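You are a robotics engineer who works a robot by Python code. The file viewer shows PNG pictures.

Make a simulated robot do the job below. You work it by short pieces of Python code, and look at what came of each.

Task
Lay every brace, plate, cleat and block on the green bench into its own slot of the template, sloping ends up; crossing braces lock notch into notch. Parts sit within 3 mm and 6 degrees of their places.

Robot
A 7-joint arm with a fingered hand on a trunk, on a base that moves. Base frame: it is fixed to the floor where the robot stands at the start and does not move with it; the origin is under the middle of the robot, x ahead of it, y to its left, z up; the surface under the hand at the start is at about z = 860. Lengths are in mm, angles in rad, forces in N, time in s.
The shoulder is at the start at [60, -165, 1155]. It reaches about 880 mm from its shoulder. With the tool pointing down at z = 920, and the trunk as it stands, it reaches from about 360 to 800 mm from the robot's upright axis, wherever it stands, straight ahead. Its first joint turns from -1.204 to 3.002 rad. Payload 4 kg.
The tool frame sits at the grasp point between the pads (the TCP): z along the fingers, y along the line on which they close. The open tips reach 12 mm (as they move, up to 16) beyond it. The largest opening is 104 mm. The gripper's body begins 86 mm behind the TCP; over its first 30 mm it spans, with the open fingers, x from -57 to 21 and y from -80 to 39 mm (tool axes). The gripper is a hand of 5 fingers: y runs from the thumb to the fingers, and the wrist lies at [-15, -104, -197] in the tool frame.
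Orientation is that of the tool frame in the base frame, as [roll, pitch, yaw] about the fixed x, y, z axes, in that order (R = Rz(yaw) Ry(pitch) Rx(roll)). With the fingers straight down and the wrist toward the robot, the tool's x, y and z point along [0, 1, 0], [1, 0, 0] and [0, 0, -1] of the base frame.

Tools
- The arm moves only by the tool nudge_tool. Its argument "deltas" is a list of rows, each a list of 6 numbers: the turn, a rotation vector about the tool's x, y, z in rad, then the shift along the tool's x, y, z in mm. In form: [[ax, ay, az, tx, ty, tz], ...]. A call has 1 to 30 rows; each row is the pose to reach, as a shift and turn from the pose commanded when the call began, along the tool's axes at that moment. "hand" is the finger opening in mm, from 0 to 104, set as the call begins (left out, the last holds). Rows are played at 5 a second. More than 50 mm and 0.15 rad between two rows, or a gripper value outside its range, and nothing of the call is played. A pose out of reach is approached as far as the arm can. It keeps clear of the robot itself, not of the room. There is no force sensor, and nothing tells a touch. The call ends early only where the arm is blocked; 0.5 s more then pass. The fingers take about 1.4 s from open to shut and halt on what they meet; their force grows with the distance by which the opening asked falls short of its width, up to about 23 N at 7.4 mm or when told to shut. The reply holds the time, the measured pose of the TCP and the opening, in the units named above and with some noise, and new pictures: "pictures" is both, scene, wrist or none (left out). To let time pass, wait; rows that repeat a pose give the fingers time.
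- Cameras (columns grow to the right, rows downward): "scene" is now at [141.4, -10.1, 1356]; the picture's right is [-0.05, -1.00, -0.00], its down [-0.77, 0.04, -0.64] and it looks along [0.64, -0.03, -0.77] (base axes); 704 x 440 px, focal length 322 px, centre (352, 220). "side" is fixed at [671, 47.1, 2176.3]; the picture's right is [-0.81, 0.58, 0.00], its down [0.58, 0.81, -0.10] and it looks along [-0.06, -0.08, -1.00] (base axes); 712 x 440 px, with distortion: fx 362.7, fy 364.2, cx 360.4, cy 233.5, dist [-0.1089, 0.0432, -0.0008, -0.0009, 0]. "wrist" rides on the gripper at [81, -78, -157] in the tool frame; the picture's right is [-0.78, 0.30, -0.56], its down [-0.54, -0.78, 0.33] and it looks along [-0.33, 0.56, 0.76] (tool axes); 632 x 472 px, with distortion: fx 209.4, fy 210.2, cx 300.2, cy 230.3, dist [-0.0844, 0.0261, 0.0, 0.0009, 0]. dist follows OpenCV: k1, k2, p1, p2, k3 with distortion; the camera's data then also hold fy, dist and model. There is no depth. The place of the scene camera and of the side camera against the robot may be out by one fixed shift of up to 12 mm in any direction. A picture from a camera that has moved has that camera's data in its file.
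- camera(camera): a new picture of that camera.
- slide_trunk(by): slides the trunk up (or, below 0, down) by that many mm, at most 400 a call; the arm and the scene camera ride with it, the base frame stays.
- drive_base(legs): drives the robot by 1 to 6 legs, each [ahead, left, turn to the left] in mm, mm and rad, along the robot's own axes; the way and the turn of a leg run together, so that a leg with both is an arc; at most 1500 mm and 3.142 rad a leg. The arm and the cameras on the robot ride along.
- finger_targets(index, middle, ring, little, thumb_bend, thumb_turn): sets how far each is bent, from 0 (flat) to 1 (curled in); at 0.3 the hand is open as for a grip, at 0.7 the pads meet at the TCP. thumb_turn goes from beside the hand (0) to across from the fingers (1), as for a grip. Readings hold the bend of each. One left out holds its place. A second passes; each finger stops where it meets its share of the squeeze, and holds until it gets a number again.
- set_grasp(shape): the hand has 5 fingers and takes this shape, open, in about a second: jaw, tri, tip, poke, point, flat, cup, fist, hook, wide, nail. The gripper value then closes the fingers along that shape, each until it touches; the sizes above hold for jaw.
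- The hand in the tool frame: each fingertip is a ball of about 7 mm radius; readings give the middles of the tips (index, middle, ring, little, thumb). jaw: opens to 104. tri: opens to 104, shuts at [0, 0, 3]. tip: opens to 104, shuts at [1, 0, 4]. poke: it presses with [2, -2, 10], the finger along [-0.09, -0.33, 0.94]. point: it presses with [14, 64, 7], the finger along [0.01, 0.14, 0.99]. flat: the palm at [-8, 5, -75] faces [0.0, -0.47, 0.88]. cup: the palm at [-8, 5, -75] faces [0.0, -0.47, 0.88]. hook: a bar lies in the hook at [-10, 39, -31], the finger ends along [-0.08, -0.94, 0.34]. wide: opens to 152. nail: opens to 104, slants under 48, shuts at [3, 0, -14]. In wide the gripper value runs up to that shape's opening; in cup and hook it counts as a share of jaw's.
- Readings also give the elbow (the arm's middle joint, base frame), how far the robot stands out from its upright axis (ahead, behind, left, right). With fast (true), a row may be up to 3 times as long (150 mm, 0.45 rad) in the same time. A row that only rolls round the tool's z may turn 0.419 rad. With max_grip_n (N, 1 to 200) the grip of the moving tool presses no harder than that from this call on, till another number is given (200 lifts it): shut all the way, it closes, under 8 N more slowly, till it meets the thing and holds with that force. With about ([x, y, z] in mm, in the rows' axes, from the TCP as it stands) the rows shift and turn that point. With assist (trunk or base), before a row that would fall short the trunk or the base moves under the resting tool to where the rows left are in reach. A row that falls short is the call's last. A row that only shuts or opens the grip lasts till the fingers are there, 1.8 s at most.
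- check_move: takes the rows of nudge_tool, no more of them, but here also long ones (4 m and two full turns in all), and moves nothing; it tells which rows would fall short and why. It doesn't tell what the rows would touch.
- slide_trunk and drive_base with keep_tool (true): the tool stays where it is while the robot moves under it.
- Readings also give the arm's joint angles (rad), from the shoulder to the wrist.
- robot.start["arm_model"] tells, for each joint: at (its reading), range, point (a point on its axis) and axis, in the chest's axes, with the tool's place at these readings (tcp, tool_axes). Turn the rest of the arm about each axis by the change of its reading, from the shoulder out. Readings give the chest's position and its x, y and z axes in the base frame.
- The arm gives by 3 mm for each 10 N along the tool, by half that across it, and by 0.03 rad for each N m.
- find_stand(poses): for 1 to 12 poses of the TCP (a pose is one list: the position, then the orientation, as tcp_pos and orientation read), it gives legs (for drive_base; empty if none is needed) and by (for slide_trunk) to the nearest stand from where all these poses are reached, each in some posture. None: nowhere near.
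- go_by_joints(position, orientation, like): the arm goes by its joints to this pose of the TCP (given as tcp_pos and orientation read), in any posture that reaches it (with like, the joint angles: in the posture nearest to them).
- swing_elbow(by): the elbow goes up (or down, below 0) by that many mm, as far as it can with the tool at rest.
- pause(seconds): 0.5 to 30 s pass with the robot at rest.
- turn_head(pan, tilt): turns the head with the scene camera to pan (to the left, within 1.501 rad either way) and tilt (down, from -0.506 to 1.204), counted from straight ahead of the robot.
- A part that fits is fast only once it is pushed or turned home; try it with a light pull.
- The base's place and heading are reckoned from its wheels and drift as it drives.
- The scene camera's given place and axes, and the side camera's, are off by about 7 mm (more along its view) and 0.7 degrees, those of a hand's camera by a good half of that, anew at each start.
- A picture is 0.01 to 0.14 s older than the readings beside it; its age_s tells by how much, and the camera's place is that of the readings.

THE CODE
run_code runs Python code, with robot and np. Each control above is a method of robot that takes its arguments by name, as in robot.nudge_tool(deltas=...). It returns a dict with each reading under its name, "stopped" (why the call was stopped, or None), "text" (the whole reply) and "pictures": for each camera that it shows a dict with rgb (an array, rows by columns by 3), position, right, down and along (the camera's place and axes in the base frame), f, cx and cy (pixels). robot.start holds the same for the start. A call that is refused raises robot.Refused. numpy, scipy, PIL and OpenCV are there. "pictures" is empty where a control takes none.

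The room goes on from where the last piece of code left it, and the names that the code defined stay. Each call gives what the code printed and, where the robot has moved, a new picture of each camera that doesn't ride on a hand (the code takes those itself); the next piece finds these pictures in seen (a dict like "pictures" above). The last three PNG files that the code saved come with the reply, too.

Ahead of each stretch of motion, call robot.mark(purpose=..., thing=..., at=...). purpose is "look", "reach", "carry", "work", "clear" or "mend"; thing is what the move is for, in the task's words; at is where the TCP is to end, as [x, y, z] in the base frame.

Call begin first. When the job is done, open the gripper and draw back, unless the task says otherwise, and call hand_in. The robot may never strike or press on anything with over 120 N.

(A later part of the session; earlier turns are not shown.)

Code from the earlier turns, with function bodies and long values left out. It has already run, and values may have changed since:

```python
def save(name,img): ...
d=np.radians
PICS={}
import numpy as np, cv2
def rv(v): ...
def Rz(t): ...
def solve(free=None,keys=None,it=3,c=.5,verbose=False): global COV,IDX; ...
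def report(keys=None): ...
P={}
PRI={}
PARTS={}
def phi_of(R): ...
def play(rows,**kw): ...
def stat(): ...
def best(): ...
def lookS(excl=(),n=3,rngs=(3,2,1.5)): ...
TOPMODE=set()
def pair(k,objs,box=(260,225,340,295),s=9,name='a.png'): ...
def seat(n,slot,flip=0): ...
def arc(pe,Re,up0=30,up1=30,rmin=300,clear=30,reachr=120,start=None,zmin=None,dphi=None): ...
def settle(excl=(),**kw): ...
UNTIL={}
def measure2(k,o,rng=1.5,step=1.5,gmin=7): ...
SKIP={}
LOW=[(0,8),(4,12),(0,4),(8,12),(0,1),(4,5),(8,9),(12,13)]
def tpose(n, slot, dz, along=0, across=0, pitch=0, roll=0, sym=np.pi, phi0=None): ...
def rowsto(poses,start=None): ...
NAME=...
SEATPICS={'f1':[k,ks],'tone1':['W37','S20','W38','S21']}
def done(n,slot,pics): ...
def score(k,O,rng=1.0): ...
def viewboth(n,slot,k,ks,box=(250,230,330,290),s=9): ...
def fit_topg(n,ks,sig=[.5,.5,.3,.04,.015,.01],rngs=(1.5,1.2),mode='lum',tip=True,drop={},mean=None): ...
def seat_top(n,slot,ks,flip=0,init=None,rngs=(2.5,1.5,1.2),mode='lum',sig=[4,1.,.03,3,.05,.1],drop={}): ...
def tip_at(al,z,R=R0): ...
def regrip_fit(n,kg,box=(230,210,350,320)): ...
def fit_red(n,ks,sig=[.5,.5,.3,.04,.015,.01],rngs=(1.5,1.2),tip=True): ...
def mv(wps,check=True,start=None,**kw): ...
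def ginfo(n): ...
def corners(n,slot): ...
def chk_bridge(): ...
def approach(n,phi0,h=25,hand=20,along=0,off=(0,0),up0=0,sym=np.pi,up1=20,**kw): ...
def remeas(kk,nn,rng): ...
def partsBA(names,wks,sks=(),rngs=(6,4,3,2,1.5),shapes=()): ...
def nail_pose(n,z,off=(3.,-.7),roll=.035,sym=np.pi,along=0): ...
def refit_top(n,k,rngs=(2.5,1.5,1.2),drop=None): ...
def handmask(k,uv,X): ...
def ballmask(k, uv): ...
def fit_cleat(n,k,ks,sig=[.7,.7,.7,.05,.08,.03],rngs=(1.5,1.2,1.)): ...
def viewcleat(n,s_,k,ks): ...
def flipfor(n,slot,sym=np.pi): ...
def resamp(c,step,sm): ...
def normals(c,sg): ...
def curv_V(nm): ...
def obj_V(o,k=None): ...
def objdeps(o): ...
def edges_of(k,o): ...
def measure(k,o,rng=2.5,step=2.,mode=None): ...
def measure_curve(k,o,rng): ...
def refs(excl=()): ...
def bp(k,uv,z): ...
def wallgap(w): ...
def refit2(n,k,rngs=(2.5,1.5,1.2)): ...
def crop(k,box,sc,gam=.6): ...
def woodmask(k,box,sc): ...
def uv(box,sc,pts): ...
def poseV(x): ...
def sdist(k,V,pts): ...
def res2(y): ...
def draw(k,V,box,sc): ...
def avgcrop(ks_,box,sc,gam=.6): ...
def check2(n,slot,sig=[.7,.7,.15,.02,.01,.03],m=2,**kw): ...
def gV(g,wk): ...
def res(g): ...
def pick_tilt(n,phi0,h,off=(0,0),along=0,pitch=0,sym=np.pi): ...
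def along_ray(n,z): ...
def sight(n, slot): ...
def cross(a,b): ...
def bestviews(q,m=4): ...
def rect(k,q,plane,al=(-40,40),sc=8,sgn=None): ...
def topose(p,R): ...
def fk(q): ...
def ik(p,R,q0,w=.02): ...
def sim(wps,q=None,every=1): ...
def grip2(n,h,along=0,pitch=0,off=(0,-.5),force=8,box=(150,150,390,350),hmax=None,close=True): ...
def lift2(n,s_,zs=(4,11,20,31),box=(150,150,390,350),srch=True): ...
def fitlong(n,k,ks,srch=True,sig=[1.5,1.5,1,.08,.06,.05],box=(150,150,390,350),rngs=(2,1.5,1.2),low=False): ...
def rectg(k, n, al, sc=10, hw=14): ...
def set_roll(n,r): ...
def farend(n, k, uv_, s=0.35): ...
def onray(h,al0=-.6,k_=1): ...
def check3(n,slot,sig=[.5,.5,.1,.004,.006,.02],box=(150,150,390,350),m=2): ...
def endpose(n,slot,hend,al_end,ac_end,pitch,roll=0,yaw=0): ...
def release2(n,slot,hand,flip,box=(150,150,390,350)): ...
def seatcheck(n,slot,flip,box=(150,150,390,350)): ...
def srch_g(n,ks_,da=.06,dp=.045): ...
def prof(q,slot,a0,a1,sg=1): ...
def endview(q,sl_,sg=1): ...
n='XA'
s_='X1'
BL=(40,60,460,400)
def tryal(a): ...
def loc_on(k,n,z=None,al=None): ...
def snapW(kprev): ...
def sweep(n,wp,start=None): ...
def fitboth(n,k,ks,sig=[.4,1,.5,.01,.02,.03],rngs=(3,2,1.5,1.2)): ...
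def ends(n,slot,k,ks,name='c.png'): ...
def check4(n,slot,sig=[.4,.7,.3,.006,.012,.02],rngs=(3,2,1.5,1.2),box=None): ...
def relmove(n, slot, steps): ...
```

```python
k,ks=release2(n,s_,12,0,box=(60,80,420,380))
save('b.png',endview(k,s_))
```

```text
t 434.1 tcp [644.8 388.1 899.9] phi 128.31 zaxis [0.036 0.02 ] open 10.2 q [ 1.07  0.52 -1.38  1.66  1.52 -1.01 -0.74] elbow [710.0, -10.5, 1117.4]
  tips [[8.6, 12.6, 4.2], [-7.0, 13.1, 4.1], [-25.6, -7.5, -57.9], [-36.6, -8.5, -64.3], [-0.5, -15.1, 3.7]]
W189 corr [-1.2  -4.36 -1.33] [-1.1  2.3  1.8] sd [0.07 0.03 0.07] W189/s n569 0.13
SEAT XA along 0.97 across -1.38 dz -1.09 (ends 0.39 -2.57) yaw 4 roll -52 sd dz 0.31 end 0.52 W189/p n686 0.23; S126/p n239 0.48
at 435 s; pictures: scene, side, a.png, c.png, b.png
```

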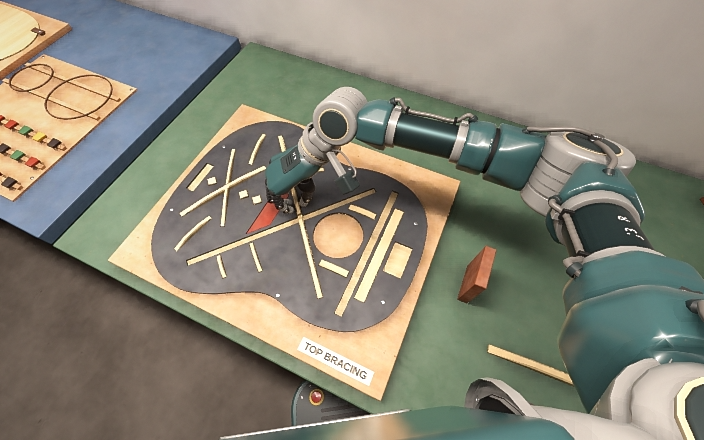

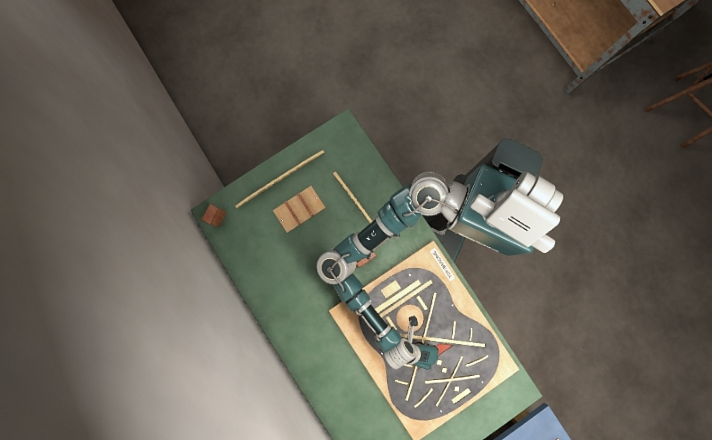

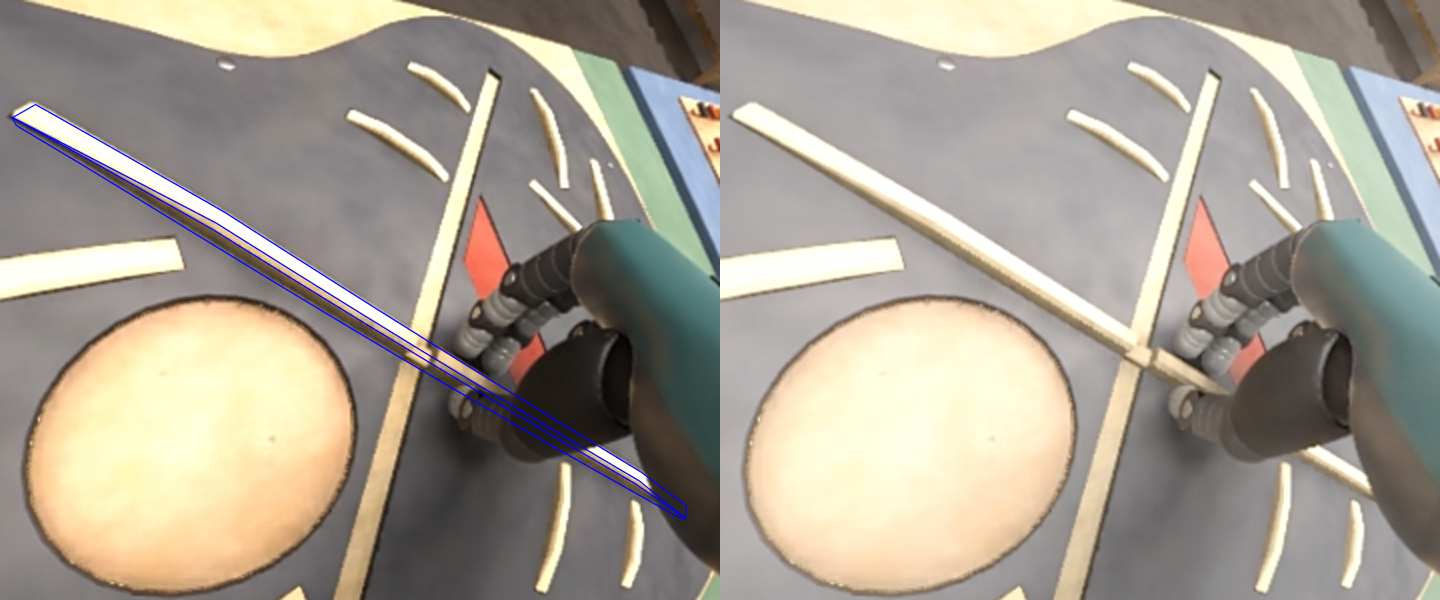

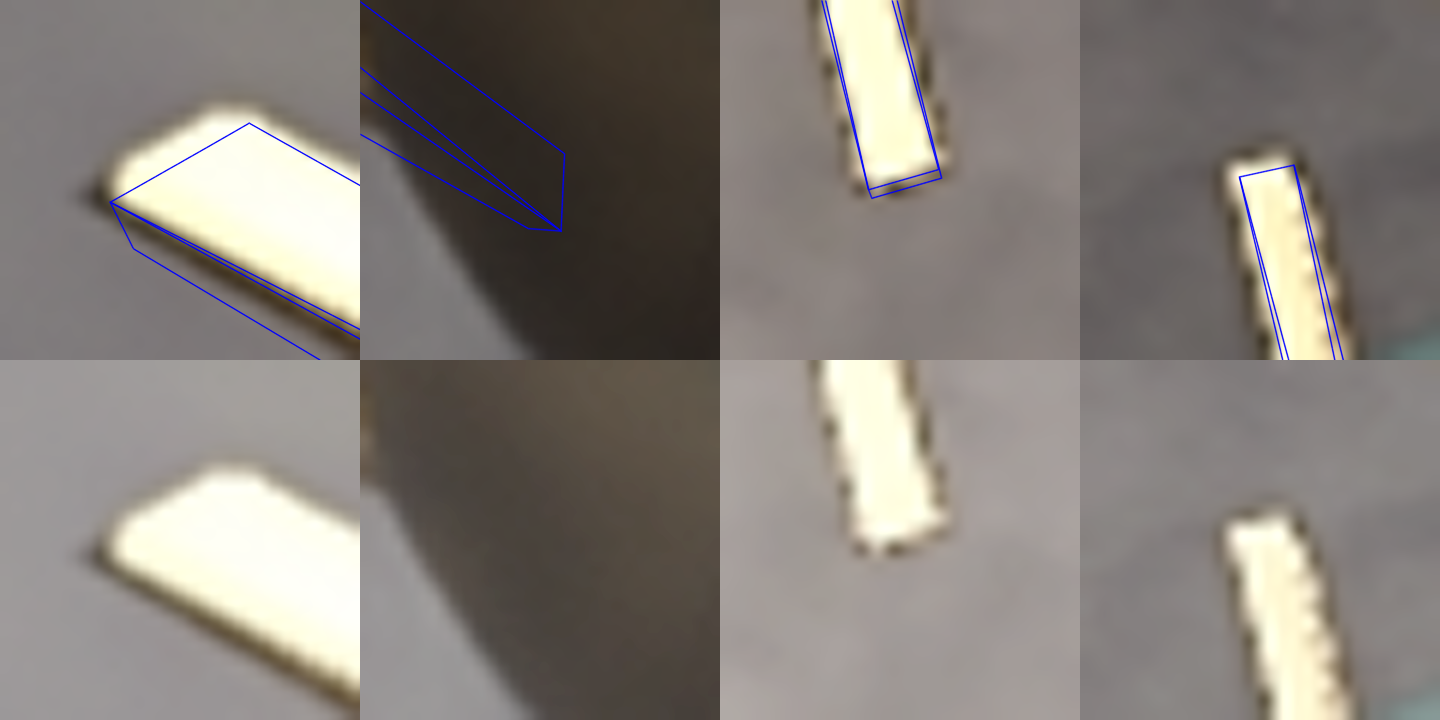

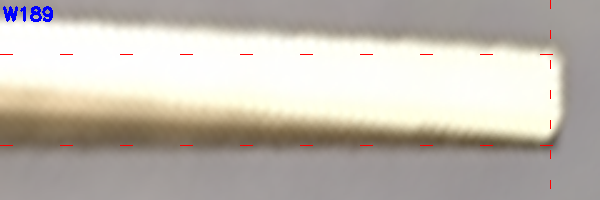

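```python
def seat_fit3(n,slot,ks,flip=0,rngs=(2,1.5,1.2)):
    O=seat(n,slot,flip); SKIP['p']=LOW if PARTS[n][0]=='brace' else [(0,1),(1,2),(2,3),(0,3),(0,4),(1,5),(2,6),(3,7)]
    L=P['s_'+slot][3]/2; PRI['o_'+O[1]][1][:]=[.03,.03,.03/L,3,.002,4/L]
    for rng in rngs:
        for k in ks: TOPMODE.discard((k,O)); measure2(k,O,rng,1.2)
        solve(free=['o_'+O[1]],keys=[(k,O) for k in ks],c=.35)
    SKIP.pop('p'); a=P['o_'+O[1]]-PRI['o_'+O[1]][0]
    print('SEAT3',n,'dz %.2f (ends %.2f %.2f)'%(a[3],a[3]+L*a[5],a[3]-L*a[5]),end=' '); report([(k,O) for k in ks]); return O
O=seat_fit3(n,s_,[k,ks]); pair(k,[O],(335,290,395,340),12)
seat_fit3('xa','x1',['W164','S111']); seat_fit3('xb','x2',['W176','W177','S118']); seat_fit3('tone2','toneF',['W145','S100']); seat_fit3('f4','fsN',['W131','S92'])
print(rv(np.array([0,.01,0]))@[1,0,0])
```

```text
SEAT3 XA dz 0.15 (ends -0.76 1.06) W189/p n687 0.22; S126/p n245 0.26
SEAT3 xa dz -0.12 (ends -0.75 0.51) W164/p n281 0.24; S111/p n157 0.47
SEAT3 xb dz 0.86 (ends 0.66 1.07) W176/p n233 0.37; W177/p n403 0.36; S118/p n191 0.22
SEAT3 tone2 dz -0.39 (ends -0.83 0.04) W145/p n131 0.16; S100/p n58 0.49
SEAT3 f4 dz 0.96 (ends 0.60 1.32) W131/p n65 0.28; S92/p n31 0.51
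[ 1.    0.   -0.01]
at 435 s; pictures: a.png
```

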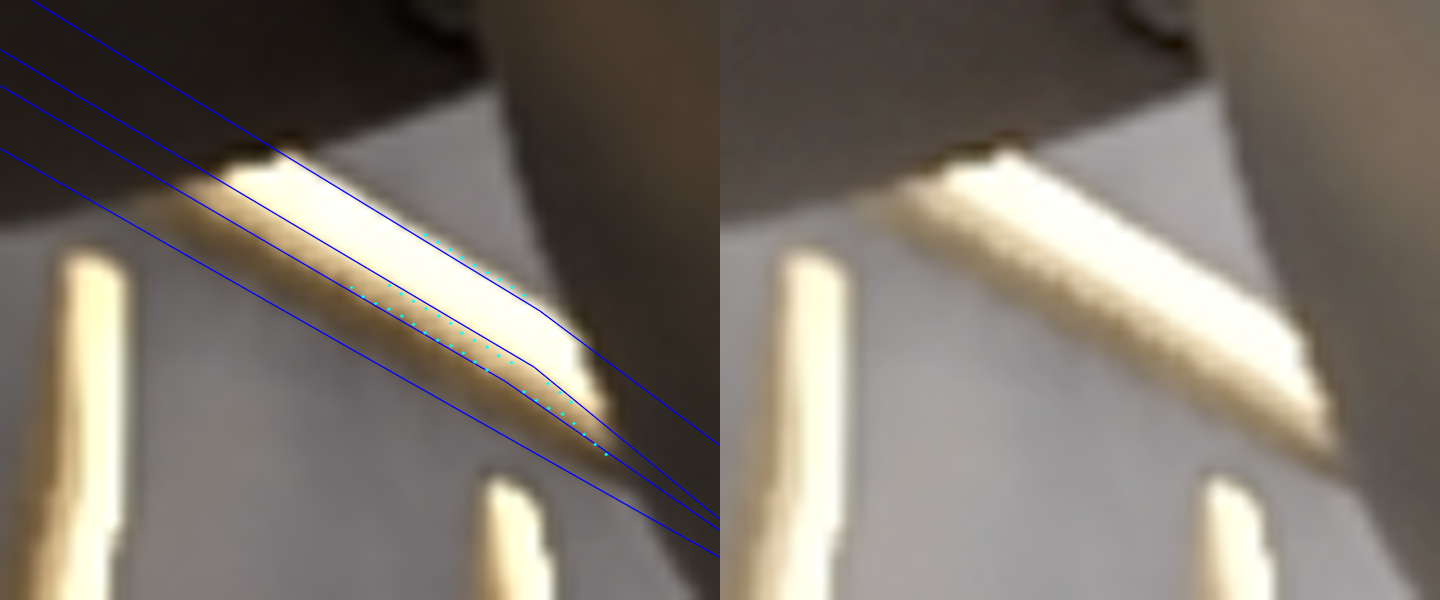

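```python
done(n,s_,[k,ks]); 
n='XB'; s_='X2'; P['h_XB'][:]=[390.2,11,15.3,4.0,69.5,.795,.655]
pe,Re=pick_tilt(n,d(88),32,along=0); print(pe,np.degrees(phi_of(Re)))
wp=arc(pe,Re,up0=26,up1=18); g_=wallgap(wp); print(g_); q=sim(wp,every=3); assert g_.min()>40
robot.mark(purpose='reach',thing=NAME[n],at=list(pe-[0,0,17]))
mv(wp,hand=20); stat(); k=settle(excl=[n]); UNTIL[n]=list(PICS); o0=P['o_'+n].copy(); PRI['o_'+n][0][:]=o0; PRI['o_'+n][1][:3]=[1.5,1.5,.02]; refit2(n,k,(4,2.5,1.5,1.2)); print('off',(best()[0]-pe).round(2))
pair(k,[('p',n)],BL,2)
ks=lookS(excl=[n]); seat_fit3('XA','X1',SEATPICS['XA']+[ks]); save('b.png',crop(ks,(230,110,380,320),5,.8))
```

```text
[ 716.932 -410.153  892.087] 87.5874208990543
[351. 322. 293. 267. 246. 230. 220. 215. 217. 225. 240. 262. 287. 287.]
[645. 384. 925.] 128 [ 1.11  0.54 -1.36  1.69  1.55 -1.05 -0.73] err 0.000 elbow [ 714.  -13. 1128.] wrist [ 696.  334. 1079.]
[725. 212. 953.] 118 [ 1.05  1.04 -1.24  1.86  1.78 -1.08 -0.89] err 0.000 elbow [ 685. -176. 1171.] wrist [ 772.  157. 1107.]
[775.  11. 972.] 108 [ 0.95  1.55 -1.21  1.82  2.14 -1.08 -1.32] err 0.000 elbow [ 592. -293. 1249.] wrist [ 811.  -53. 1126.]
[ 773. -206.  941.] 98 [ 0.92  1.81 -1.49  1.48  2.51 -1.15 -1.91] err 0.001 elbow [ 525. -326. 1298.] wrist [ 798. -274. 1095.]
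[ 717. -410.  910.] 88 [ 1.18  1.78 -2.12  0.84  2.86 -1.44 -2.39] err 0.003 elbow [ 522. -329. 1269.] wrist [ 729. -482. 1064.]
[ 717. -410.  892.] 88 [ 1.37  1.75 -2.32  0.8   2.86 -1.43 -2.41] err 0.002 elbow [ 526. -328. 1255.] wrist [ 729. -482. 1046.]
30 rows
t 441.9 tcp [ 714.  -406.7  892.8] phi 87.75 zaxis [ 0.003 -0.002] open 16.1 q [ 1.42  1.83 -2.21  0.91  2.7  -1.4  -2.33] elbow [502.8, -339.2, 1258.2]
  tips [[9.1, 16.9, 4.6], [-7.6, 16.3, 4.1], [-25.0, -6.6, -54.5], [-35.2, -7.5, -62.3], [1.3, -17.4, 3.5]]
W190 corr [-2.13 -3.82  2.06] [-2.9  1.4  0.9] sd [0.15 0.2  0.22] W190/p n328 0.35; W190/s n15 0.59
refit XB [-2.395 -1.57  -0.002] W190/p n525 0.23
off [-4.   -1.01  3.01]
SEAT3 XA dz 0.16 (ends -0.75 1.07) W189/p n686 0.22; S126/p n244 0.26; S127/p n330 0.32
at 442 s; pictures: scene, side, a.png, b.png
```

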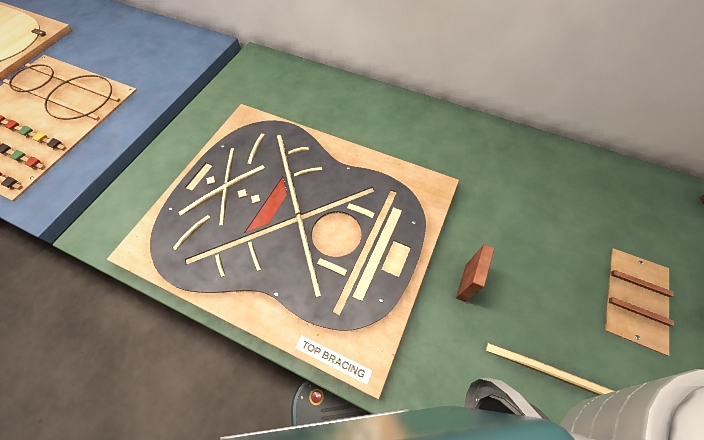

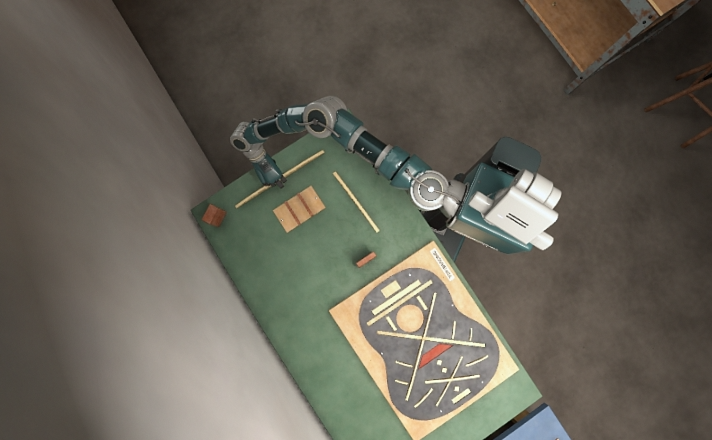

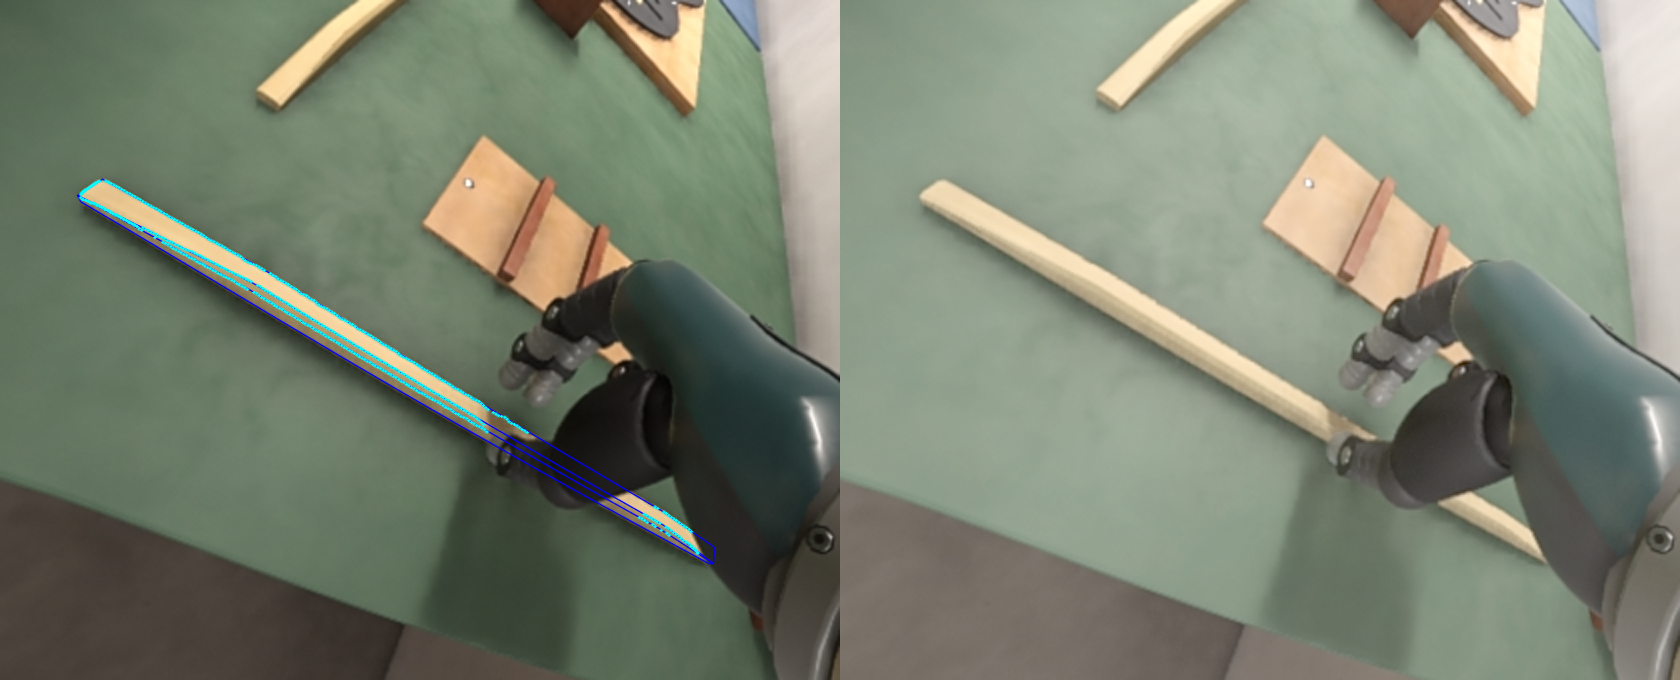

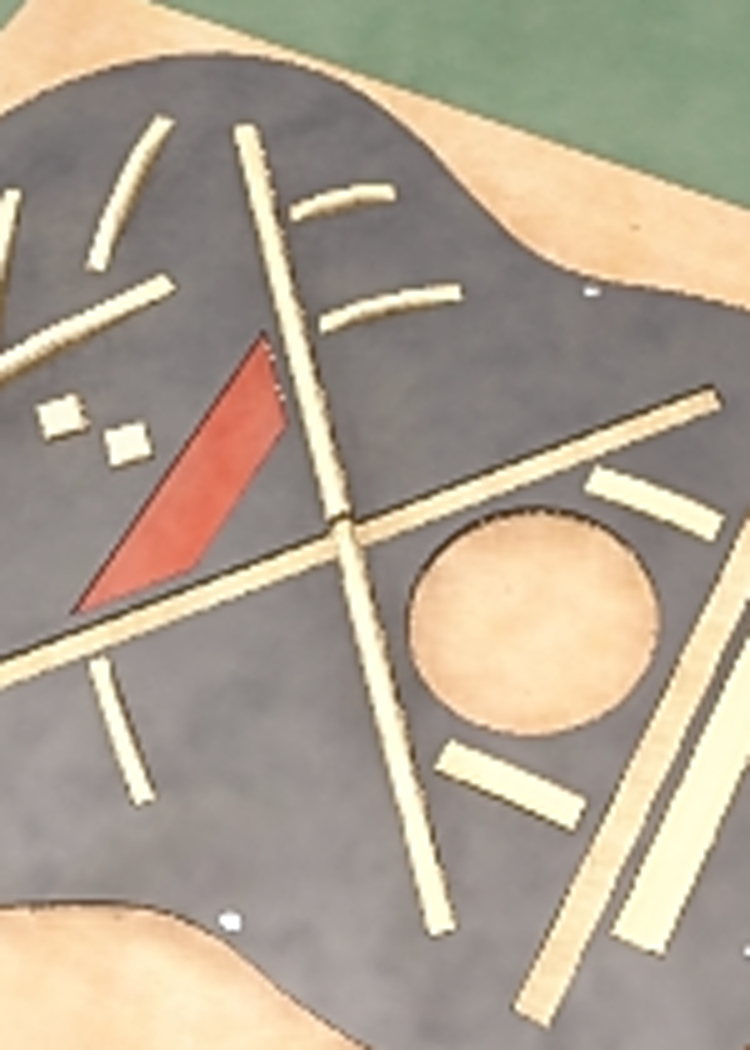

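```python
print(n,s_,P['o_XB'],P['h_'+PARTS[n][1]],P['s_X2'],P['s_X1']); stat()
robot.mark(purpose='reach',thing=NAME[n],at=list(pick_tilt(n,phi_of(best()[1]),14,along=-1.5)[0]))
kg=grip2(n,14.0,along=-1.5,box=(60,80,420,380))
```

```text
XB X2 [ 714.536 -411.723   -0.044    0.       0.       0.   ] [390.2    11.     15.3     4.     69.5     0.795   0.655] [601.882 386.406   2.39  390.798  11.664] [647.07  384.801  -2.463 390.896   9.141]
t 442.4 tcp [ 713.9 -406.8  892.7] phi 87.75 zaxis [ 0.003 -0.002] open 16.1 q [ 1.42  1.83 -2.21  0.91  2.7  -1.4  -2.33] elbow [502.8, -339.2, 1258.2]
  tips [[9.1, 16.9, 4.6], [-7.6, 16.3, 4.1], [-25.0, -6.6, -54.5], [-35.2, -7.5, -62.3], [1.3, -17.4, 3.5]]
5 rows
W191 corr [-2.96 -3.28  3.54] [-3.7  2.   2.6] sd [0.14 0.28 0.24] W191/p n313 0.30; W191/s n10 0.72
refit XB [0.117 1.127 0.001] W191/p n584 0.27
off [ 0.13 -0.1  -0.58] sag [-0.2 -0.3 -1.3]
t 445.3 tcp [ 716.8 -406.2  870.9] phi 87.12 zaxis [0.004 0.003] open 3.1 q [ 1.74  1.82 -2.47  0.83  2.63 -1.42 -2.32] elbow [504.8, -338.4, 1230.9]
  tips [[8.9, 9.0, 5.5], [-9.3, 9.9, 5.2], [-25.0, -6.6, -54.5], [-35.2, -7.5, -62.3], [0.0, -13.8, 4.1]]
sag [-0.3  0.9 -1.2]
W192 corr [-1.68 -3.65  2.16] [-4.7  1.5  0.4] sd [0.14 0.29 0.25] W192/p n315 0.30; W192/s n10 0.65
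[[449.303   0.     -0.75 ]
 [348.938   0.006   0.   ]
 [334.573  -0.006  -1.5  ]
 [307.882  -0.006  -0.75 ]]
refit XB [-0.044  0.167 -0.   ] W192/p n573 0.26
in hand [ 1.602 -0.783 13.933] [-3.14  -0.     3.137]
at 445 s; pictures: scene, side, b.png
```

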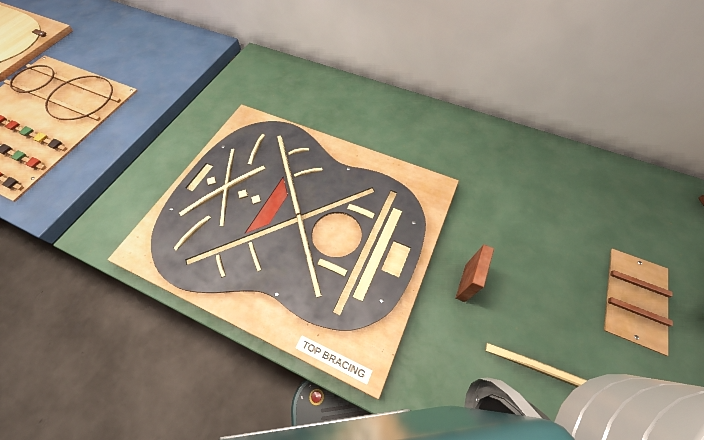

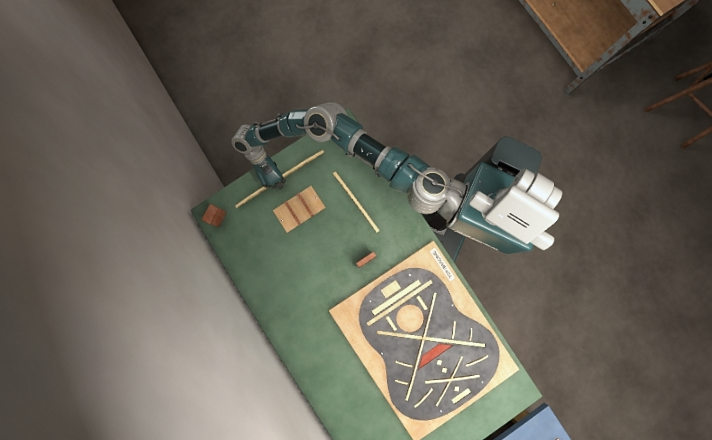

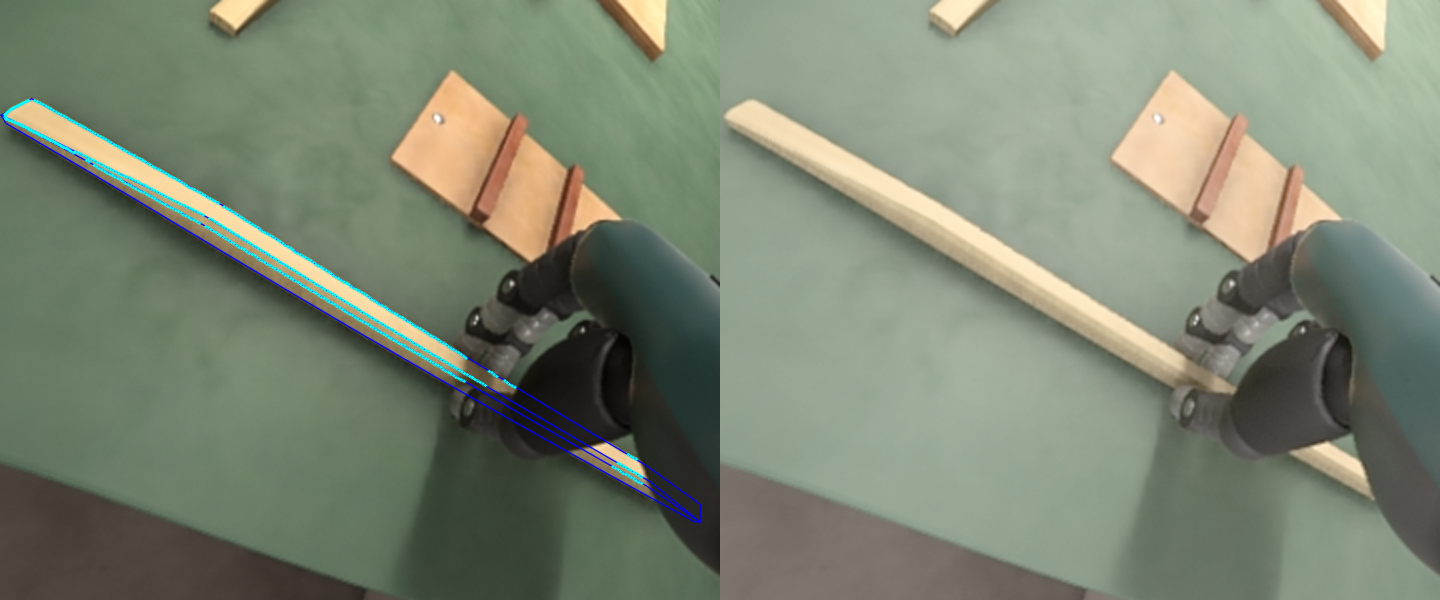

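```python
g00=P['g_'+n].copy()
k,ks=lift2(n,s_,zs=(4,11,21,33,42))
fitlong(n,k,ks,srch=False,sig=[.8,1,.7,.015,.05,.04],box=(40,60,460,400),rngs=(4,3,2,1.5,1.2),low=True); print(P['g_'+n]-g00)
```

```text
t 446.8 tcp [ 717.3 -407.5  913.3] phi 87.12 zaxis [0.002 0.003] open 3.1 q [ 1.64  1.91 -2.17  0.92  2.46 -1.48 -2.2 ] elbow [483.4, -345.0, 1245.1]
  tips [[9.8, 7.6, 5.5], [-7.8, 9.2, 4.2], [-24.7, -5.5, -65.7], [-36.9, -6.2, -69.8], [0.5, -13.7, 3.0]]
W193 corr [-1.63 -3.94  1.97] [-3.7  0.8  2.2] sd [0.16 0.13 0.16] W193/p n346 0.28; W193/s n30 0.17
in hand [ 1.99 -1.64 13.47] rot [ 46. -11. -15.] sd [0.45 0.25 0.47] [5. 4. 2.] W193/g n578 0.17
Traceback (most recent call last):
  File "code250", line 3, in <module>
    fitlong(n,k,ks,srch=False,sig=[.8,1,.7,.015,.05,.04],box=(40,60,460,400),rngs=(4,3,2,1.5,1.2),low=True); print(P['g_'+n]-g00)
    ~~~~~~~^^^^^^^^^^^^^^^^^^^^^^^^^^^^^^^^^^^^^^^^^^^^^^^^^^^^^^^^^^^^^^^^^^^^^^^^^^^^^^^^^^^^^^^^^^^^^^^^
  File "code204", line 20, in fitlong
    pair(ks,[('g',n)],b,max(2,min(800//(b[2]-b[0]),900//(b[3]-b[1]))),'c.png')
    ~~~~^^^^^^^^^^^^^^^^^^^^^^^^^^^^^^^^^^^^^^^^^^^^^^^^^^^^^^^^^^^^^^^^^^^^^^
  File "code27", line 11, in pair
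    raw=overlay(k,[],box,s); save(name,np.hstack([overlay(k,objs,box,s),u8(255*(raw/255.)**.6)]))
cv2.error: OpenCV(4.12.0) /io/opencv/modules/imgproc/src/resize.cpp:4208: error: (-215:Assertion failed) !ssize.empty() in function 'resize'
at 447 s; pictures: scene, side, a.png
```

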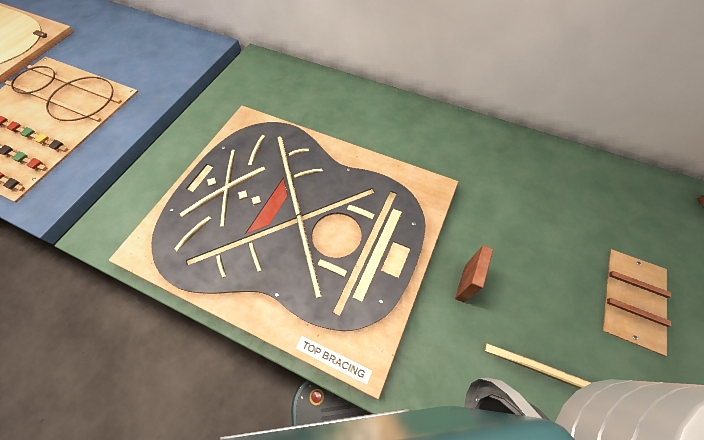

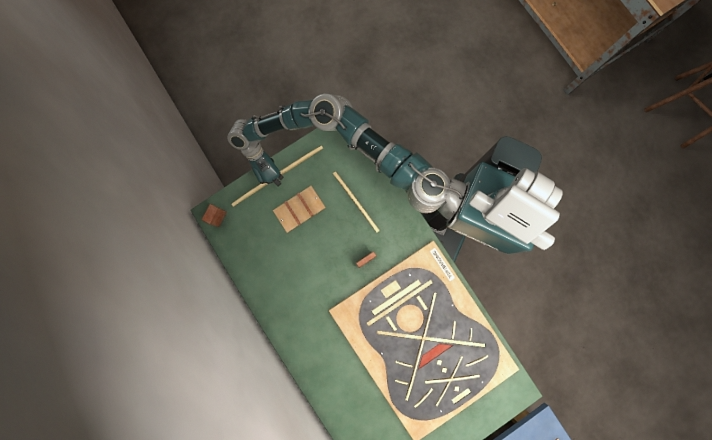

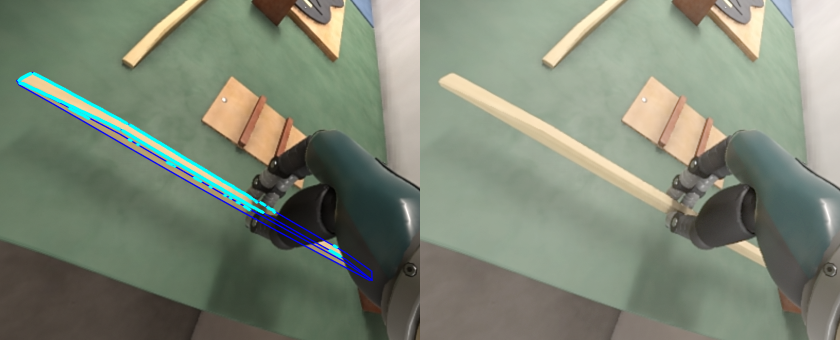

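```python
print(P['g_'+n]-g00)
PIT=.0
pe,Re=tpose(n,s_,15.3+16,0,0,PIT,0,phi0=d(47)); print(pe,np.degrees(phi_of(Re)))
wp=arc(pe,Re,up0=0,up1=12,zmin=940,clear=48,reachr=230)
np.set_printoptions(suppress=True,linewidth=200)
print(sweep(n,wp).round(0)); print(wallgap(wp)); 
try: print(sim(wp))
except Exception as e: print(e)
```

```text
[ 0.388 -0.858 -0.465  0.048 -0.011 -0.01 ]
[604.129 385.651 924.404] 46.071652216210595
[[ 730. -376.  931.  139.  352.   32.  528.  929.]
 [ 746. -338.  960.  124.  309.   43.  500.  958.]
 [ 758. -299.  965.  114.  264.   68.  472.  963.]
 [ 770. -260.  971.  104.  218.   98.  446.  969.]
 [ 777. -219.  976.   99.  172.  132.  420.  974.]
 [ 784. -179.  982.   94.  125.  166.  398.  980.]
 [ 787. -139.  987.   94.   80.  200.  377.  985.]
 [ 789.  -99.  993.   94.   35.  234.  361.  991.]
 [ 788.  -60.  993.   98.   32.  268.  346.  991.]
 [ 786.  -20.  993.  103.   32.  302.  336.  991.]
 [ 780.   17.  993.  112.   32.  334.  329.  991.]
 [ 774.   55.  993.  121.   44.  367.  327.  991.]
 [ 764.   90.  993.  134.   76.  398.  327.  991.]
 [ 755.  125.  993.  147.  106.  429.  332.  991.]
 [ 742.  157.  993.  163.  131.  458.  338.  991.]
 [ 729.  190.  993.  180.  154.  487.  349.  991.]
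 [ 714.  219.  991.  198.  171.  514.  359.  989.]
 [ 700.  247.  989.  217.  186.  541.  373.  987.]
 [ 683.  273.  978.  237.  196.  565.  386.  976.]
 [ 667.  298.  967.  258.  204.  590.  401.  965.]
 [ 649.  320.  956.  279.  206.  612.  413.  954.]
 [ 632.  342.  945.  301.  207.  635.  423.  943.]
 [ 617.  364.  934.  320.  211.  657.  434.  933.]
 [ 602.  386.  923.  340.  217.  681.  442.  923.]
 [ 602.  386.  917.  340.  217.  681.  442.  917.]
 [ 602.  386.  911.  340.  217.  681.  442.  911.]]
[255. 230. 216. 211. 215. 227. 247. 272. 303. 337. 372. 405. 405.]
[ 748. -337.  973.] 84 [ 1.55  1.98 -1.86  1.24  2.32 -1.42 -1.84] err 0.001 elbow [ 457. -352. 1257.] wrist [ 756. -409. 1127.]
[ 772. -258.  984.] 80 [ 1.53  1.97 -1.79  1.48  2.28 -1.25 -1.57] err 0.001 elbow [ 459. -352. 1261.] wrist [ 775. -331. 1138.]
[ 787. -178.  995.] 77 [ 1.51  1.94 -1.74  1.69  2.2  -1.09 -1.29] err 0.001 elbow [ 472. -349. 1263.] wrist [ 785. -251. 1149.]
[ 792.  -98. 1006.] 73 [ 1.49  1.87 -1.69  1.87  2.07 -0.95 -0.98] err 0.001 elbow [ 495. -343. 1265.] wrist [ 786. -171. 1160.]
[ 788.  -20. 1006.] 70 [ 1.47  1.76 -1.67  2.01  1.86 -0.82 -0.61] err 0.001 elbow [ 530. -331. 1263.] wrist [ 778.  -92. 1160.]
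[ 776.   55. 1006.] 67 [ 1.47  1.61 -1.67  2.13  1.57 -0.76 -0.17] err 0.001 elbow [ 573. -309. 1259.] wrist [ 762.  -16. 1160.]
[ 757.  126. 1006.] 63 [ 1.46  1.44 -1.66  2.21  1.27 -0.8   0.28] err 0.001 elbow [ 621. -274. 1253.] wrist [ 739.   55. 1160.]
[ 732.  190. 1006.] 60 [ 1.44  1.24 -1.64  2.26  1.04 -0.91  0.66] err 0.001 elbow [ 668. -225. 1243.] wrist [ 709.  121. 1160.]
[ 702.  248. 1003.] 56 [ 1.41  1.02 -1.61  2.27  0.88 -1.07  0.95] err 0.001 elbow [ 705. -163. 1230.] wrist [ 675.  180. 1156.]
[669. 298. 981.] 53 [ 1.34  0.8  -1.62  2.24  0.72 -1.21  1.18] err 0.001 elbow [ 726.  -95. 1205.] wrist [ 638.  232. 1134.]
[634. 342. 959.] 49 [ 1.28  0.6  -1.64  2.18  0.62 -1.34  1.35] err 0.000 elbow [ 729.  -30. 1178.] wrist [ 600.  278. 1112.]
[604. 386. 936.] 46 [ 1.21  0.42 -1.67  2.1   0.48 -1.44  1.49] err 0.000 elbow [ 718.   27. 1149.] wrist [ 562.  318. 1086.]
[604. 386. 924.] 46 [ 1.19  0.42 -1.69  2.08  0.45 -1.42  1.49] err 0.000 elbow [ 716.   26. 1143.] wrist [ 562.  318. 1074.]
[ 1.192  0.421 -1.685  2.084  0.451 -1.418  1.492]
at 447 s; pictures: none, as the robot has not moved
```

```python
pe,Re=tpose(n,s_,15.3+18,0,0,PIT,0,phi0=d(47))
wp=arc(pe,Re,up0=0,up1=12,zmin=940,clear=50,reachr=230)
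robot.mark(purpose='carry',thing=NAME[n],at=list(pe-[0,0,33]))
mv(wp); stat()
k,ks,e=check4(n,s_,sig=[1,1,.7,.015,.03,.04],rngs=(4,3,2,1.5,1.2),box=(40,60,460,400))
```

```text
30 rows
t 454.3 tcp [604.6 388.6 928.2] phi 46.28 zaxis [0.02  0.048] open 3.4 q [ 1.17  0.42 -1.64  2.1   0.45 -1.44  1.46] elbow [715.0, 26.1, 1135.0]
  tips [[8.9, 8.4, 4.4], [-8.8, 9.1, 3.9], [-25.3, -4.7, -66.1], [-36.4, -5.3, -71.1], [0.5, -13.7, 3.0]]
W194 corr [-1.85 -1.59 -0.98] [-2.5  0.3 -0.4] sd [0.06 0.09 0.04] W194/s n390 0.11
in hand [ 1.44 -0.99 13.42] rot [18. 12. -4.] sd [0.43 0.3  0.56] [5. 4. 2.] W194/g n689 0.15; S129/g n161 0.18
ERR along 0.66 across 1.73 (ends +3.02/-0.44) h 34.75 (ends 40.25/29.25) yaw 6.6 pitch -28 roll -28
dg [-0.548  0.648 -0.046 -0.028  0.023  0.011] sag [-1.6 -1.5 -0.3]
at 455 s; pictures: scene, side, c.png, b.png, a.png
```

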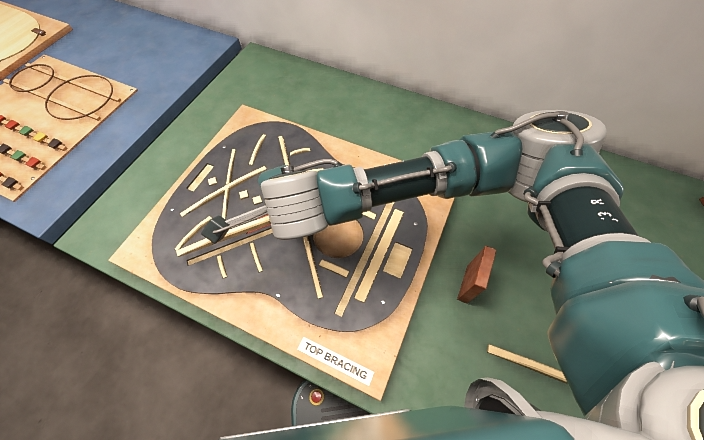

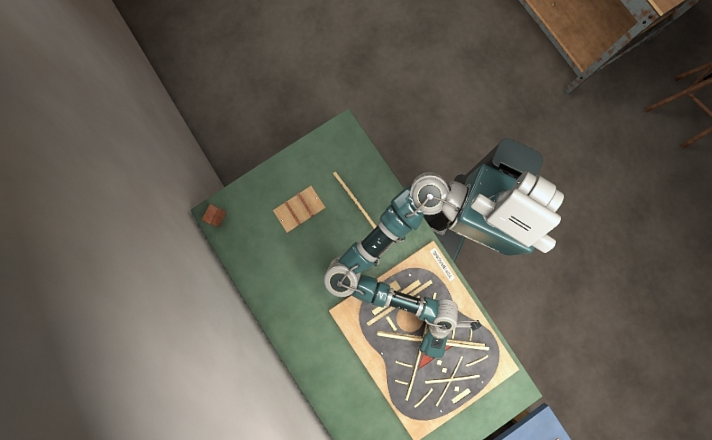

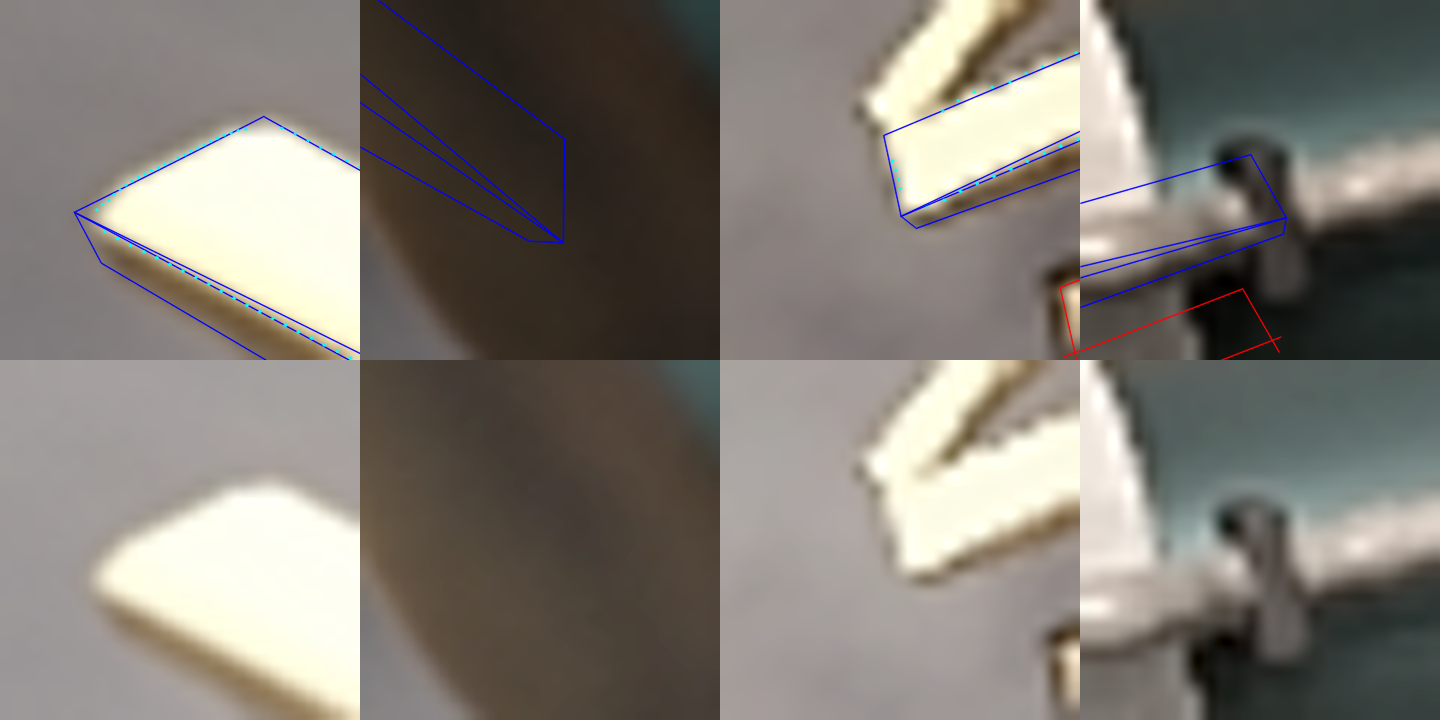

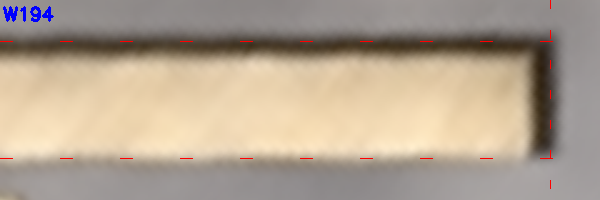

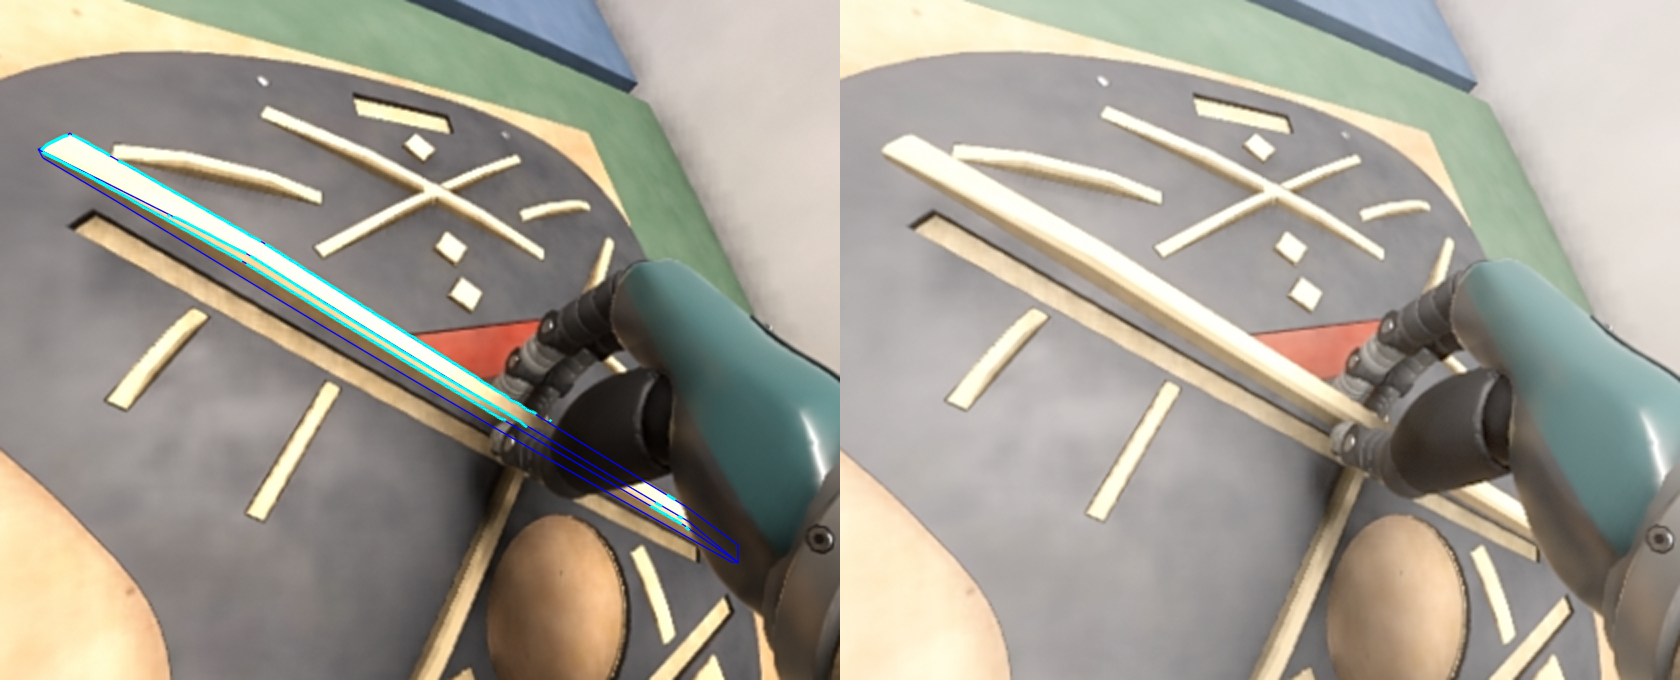

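```python
w=endpose(n,s_,13,0,0,.022,0)
mv([w],vmax=6,rad=0); stat()
k,ks,e=check4(n,s_,box=(40,60,460,400))
```

```text
4 rows
t 456.0 tcp [606.3 388.2 911.8] phi 46.31 zaxis [ 0.039 -0.009] open 3.4 q [ 1.15  0.39 -1.66  2.05  0.45 -1.47  1.44] elbow [712.2, 35.5, 1125.2]
  tips [[8.9, 8.4, 4.4], [-8.8, 9.1, 3.9], [-25.3, -4.7, -66.1], [-36.4, -5.3, -71.1], [0.5, -13.7, 3.0]]
W195 corr [-2.35 -2.99 -1.95] [-2.   1.8  0.2] sd [0.05 0.09 0.04] W195/s n378 0.11
in hand [ 1.36 -0.93 13.48] rot [14. 13. -5.] sd [0.3  0.16 0.28] [4. 3. 1.] W195/g n685 0.16; S130/g n150 0.25
ERR along -0.86 across 0.55 (ends +1.67/--0.57) h 16.91 (ends 12.79/21.02) yaw 5.7 pitch 21 roll -4
dg [-0.086  0.06   0.059 -0.003  0.001 -0.001] sag [ 0.9 -1.   0.9]
at 457 s; pictures: scene, side, c.png, b.png, a.png
```

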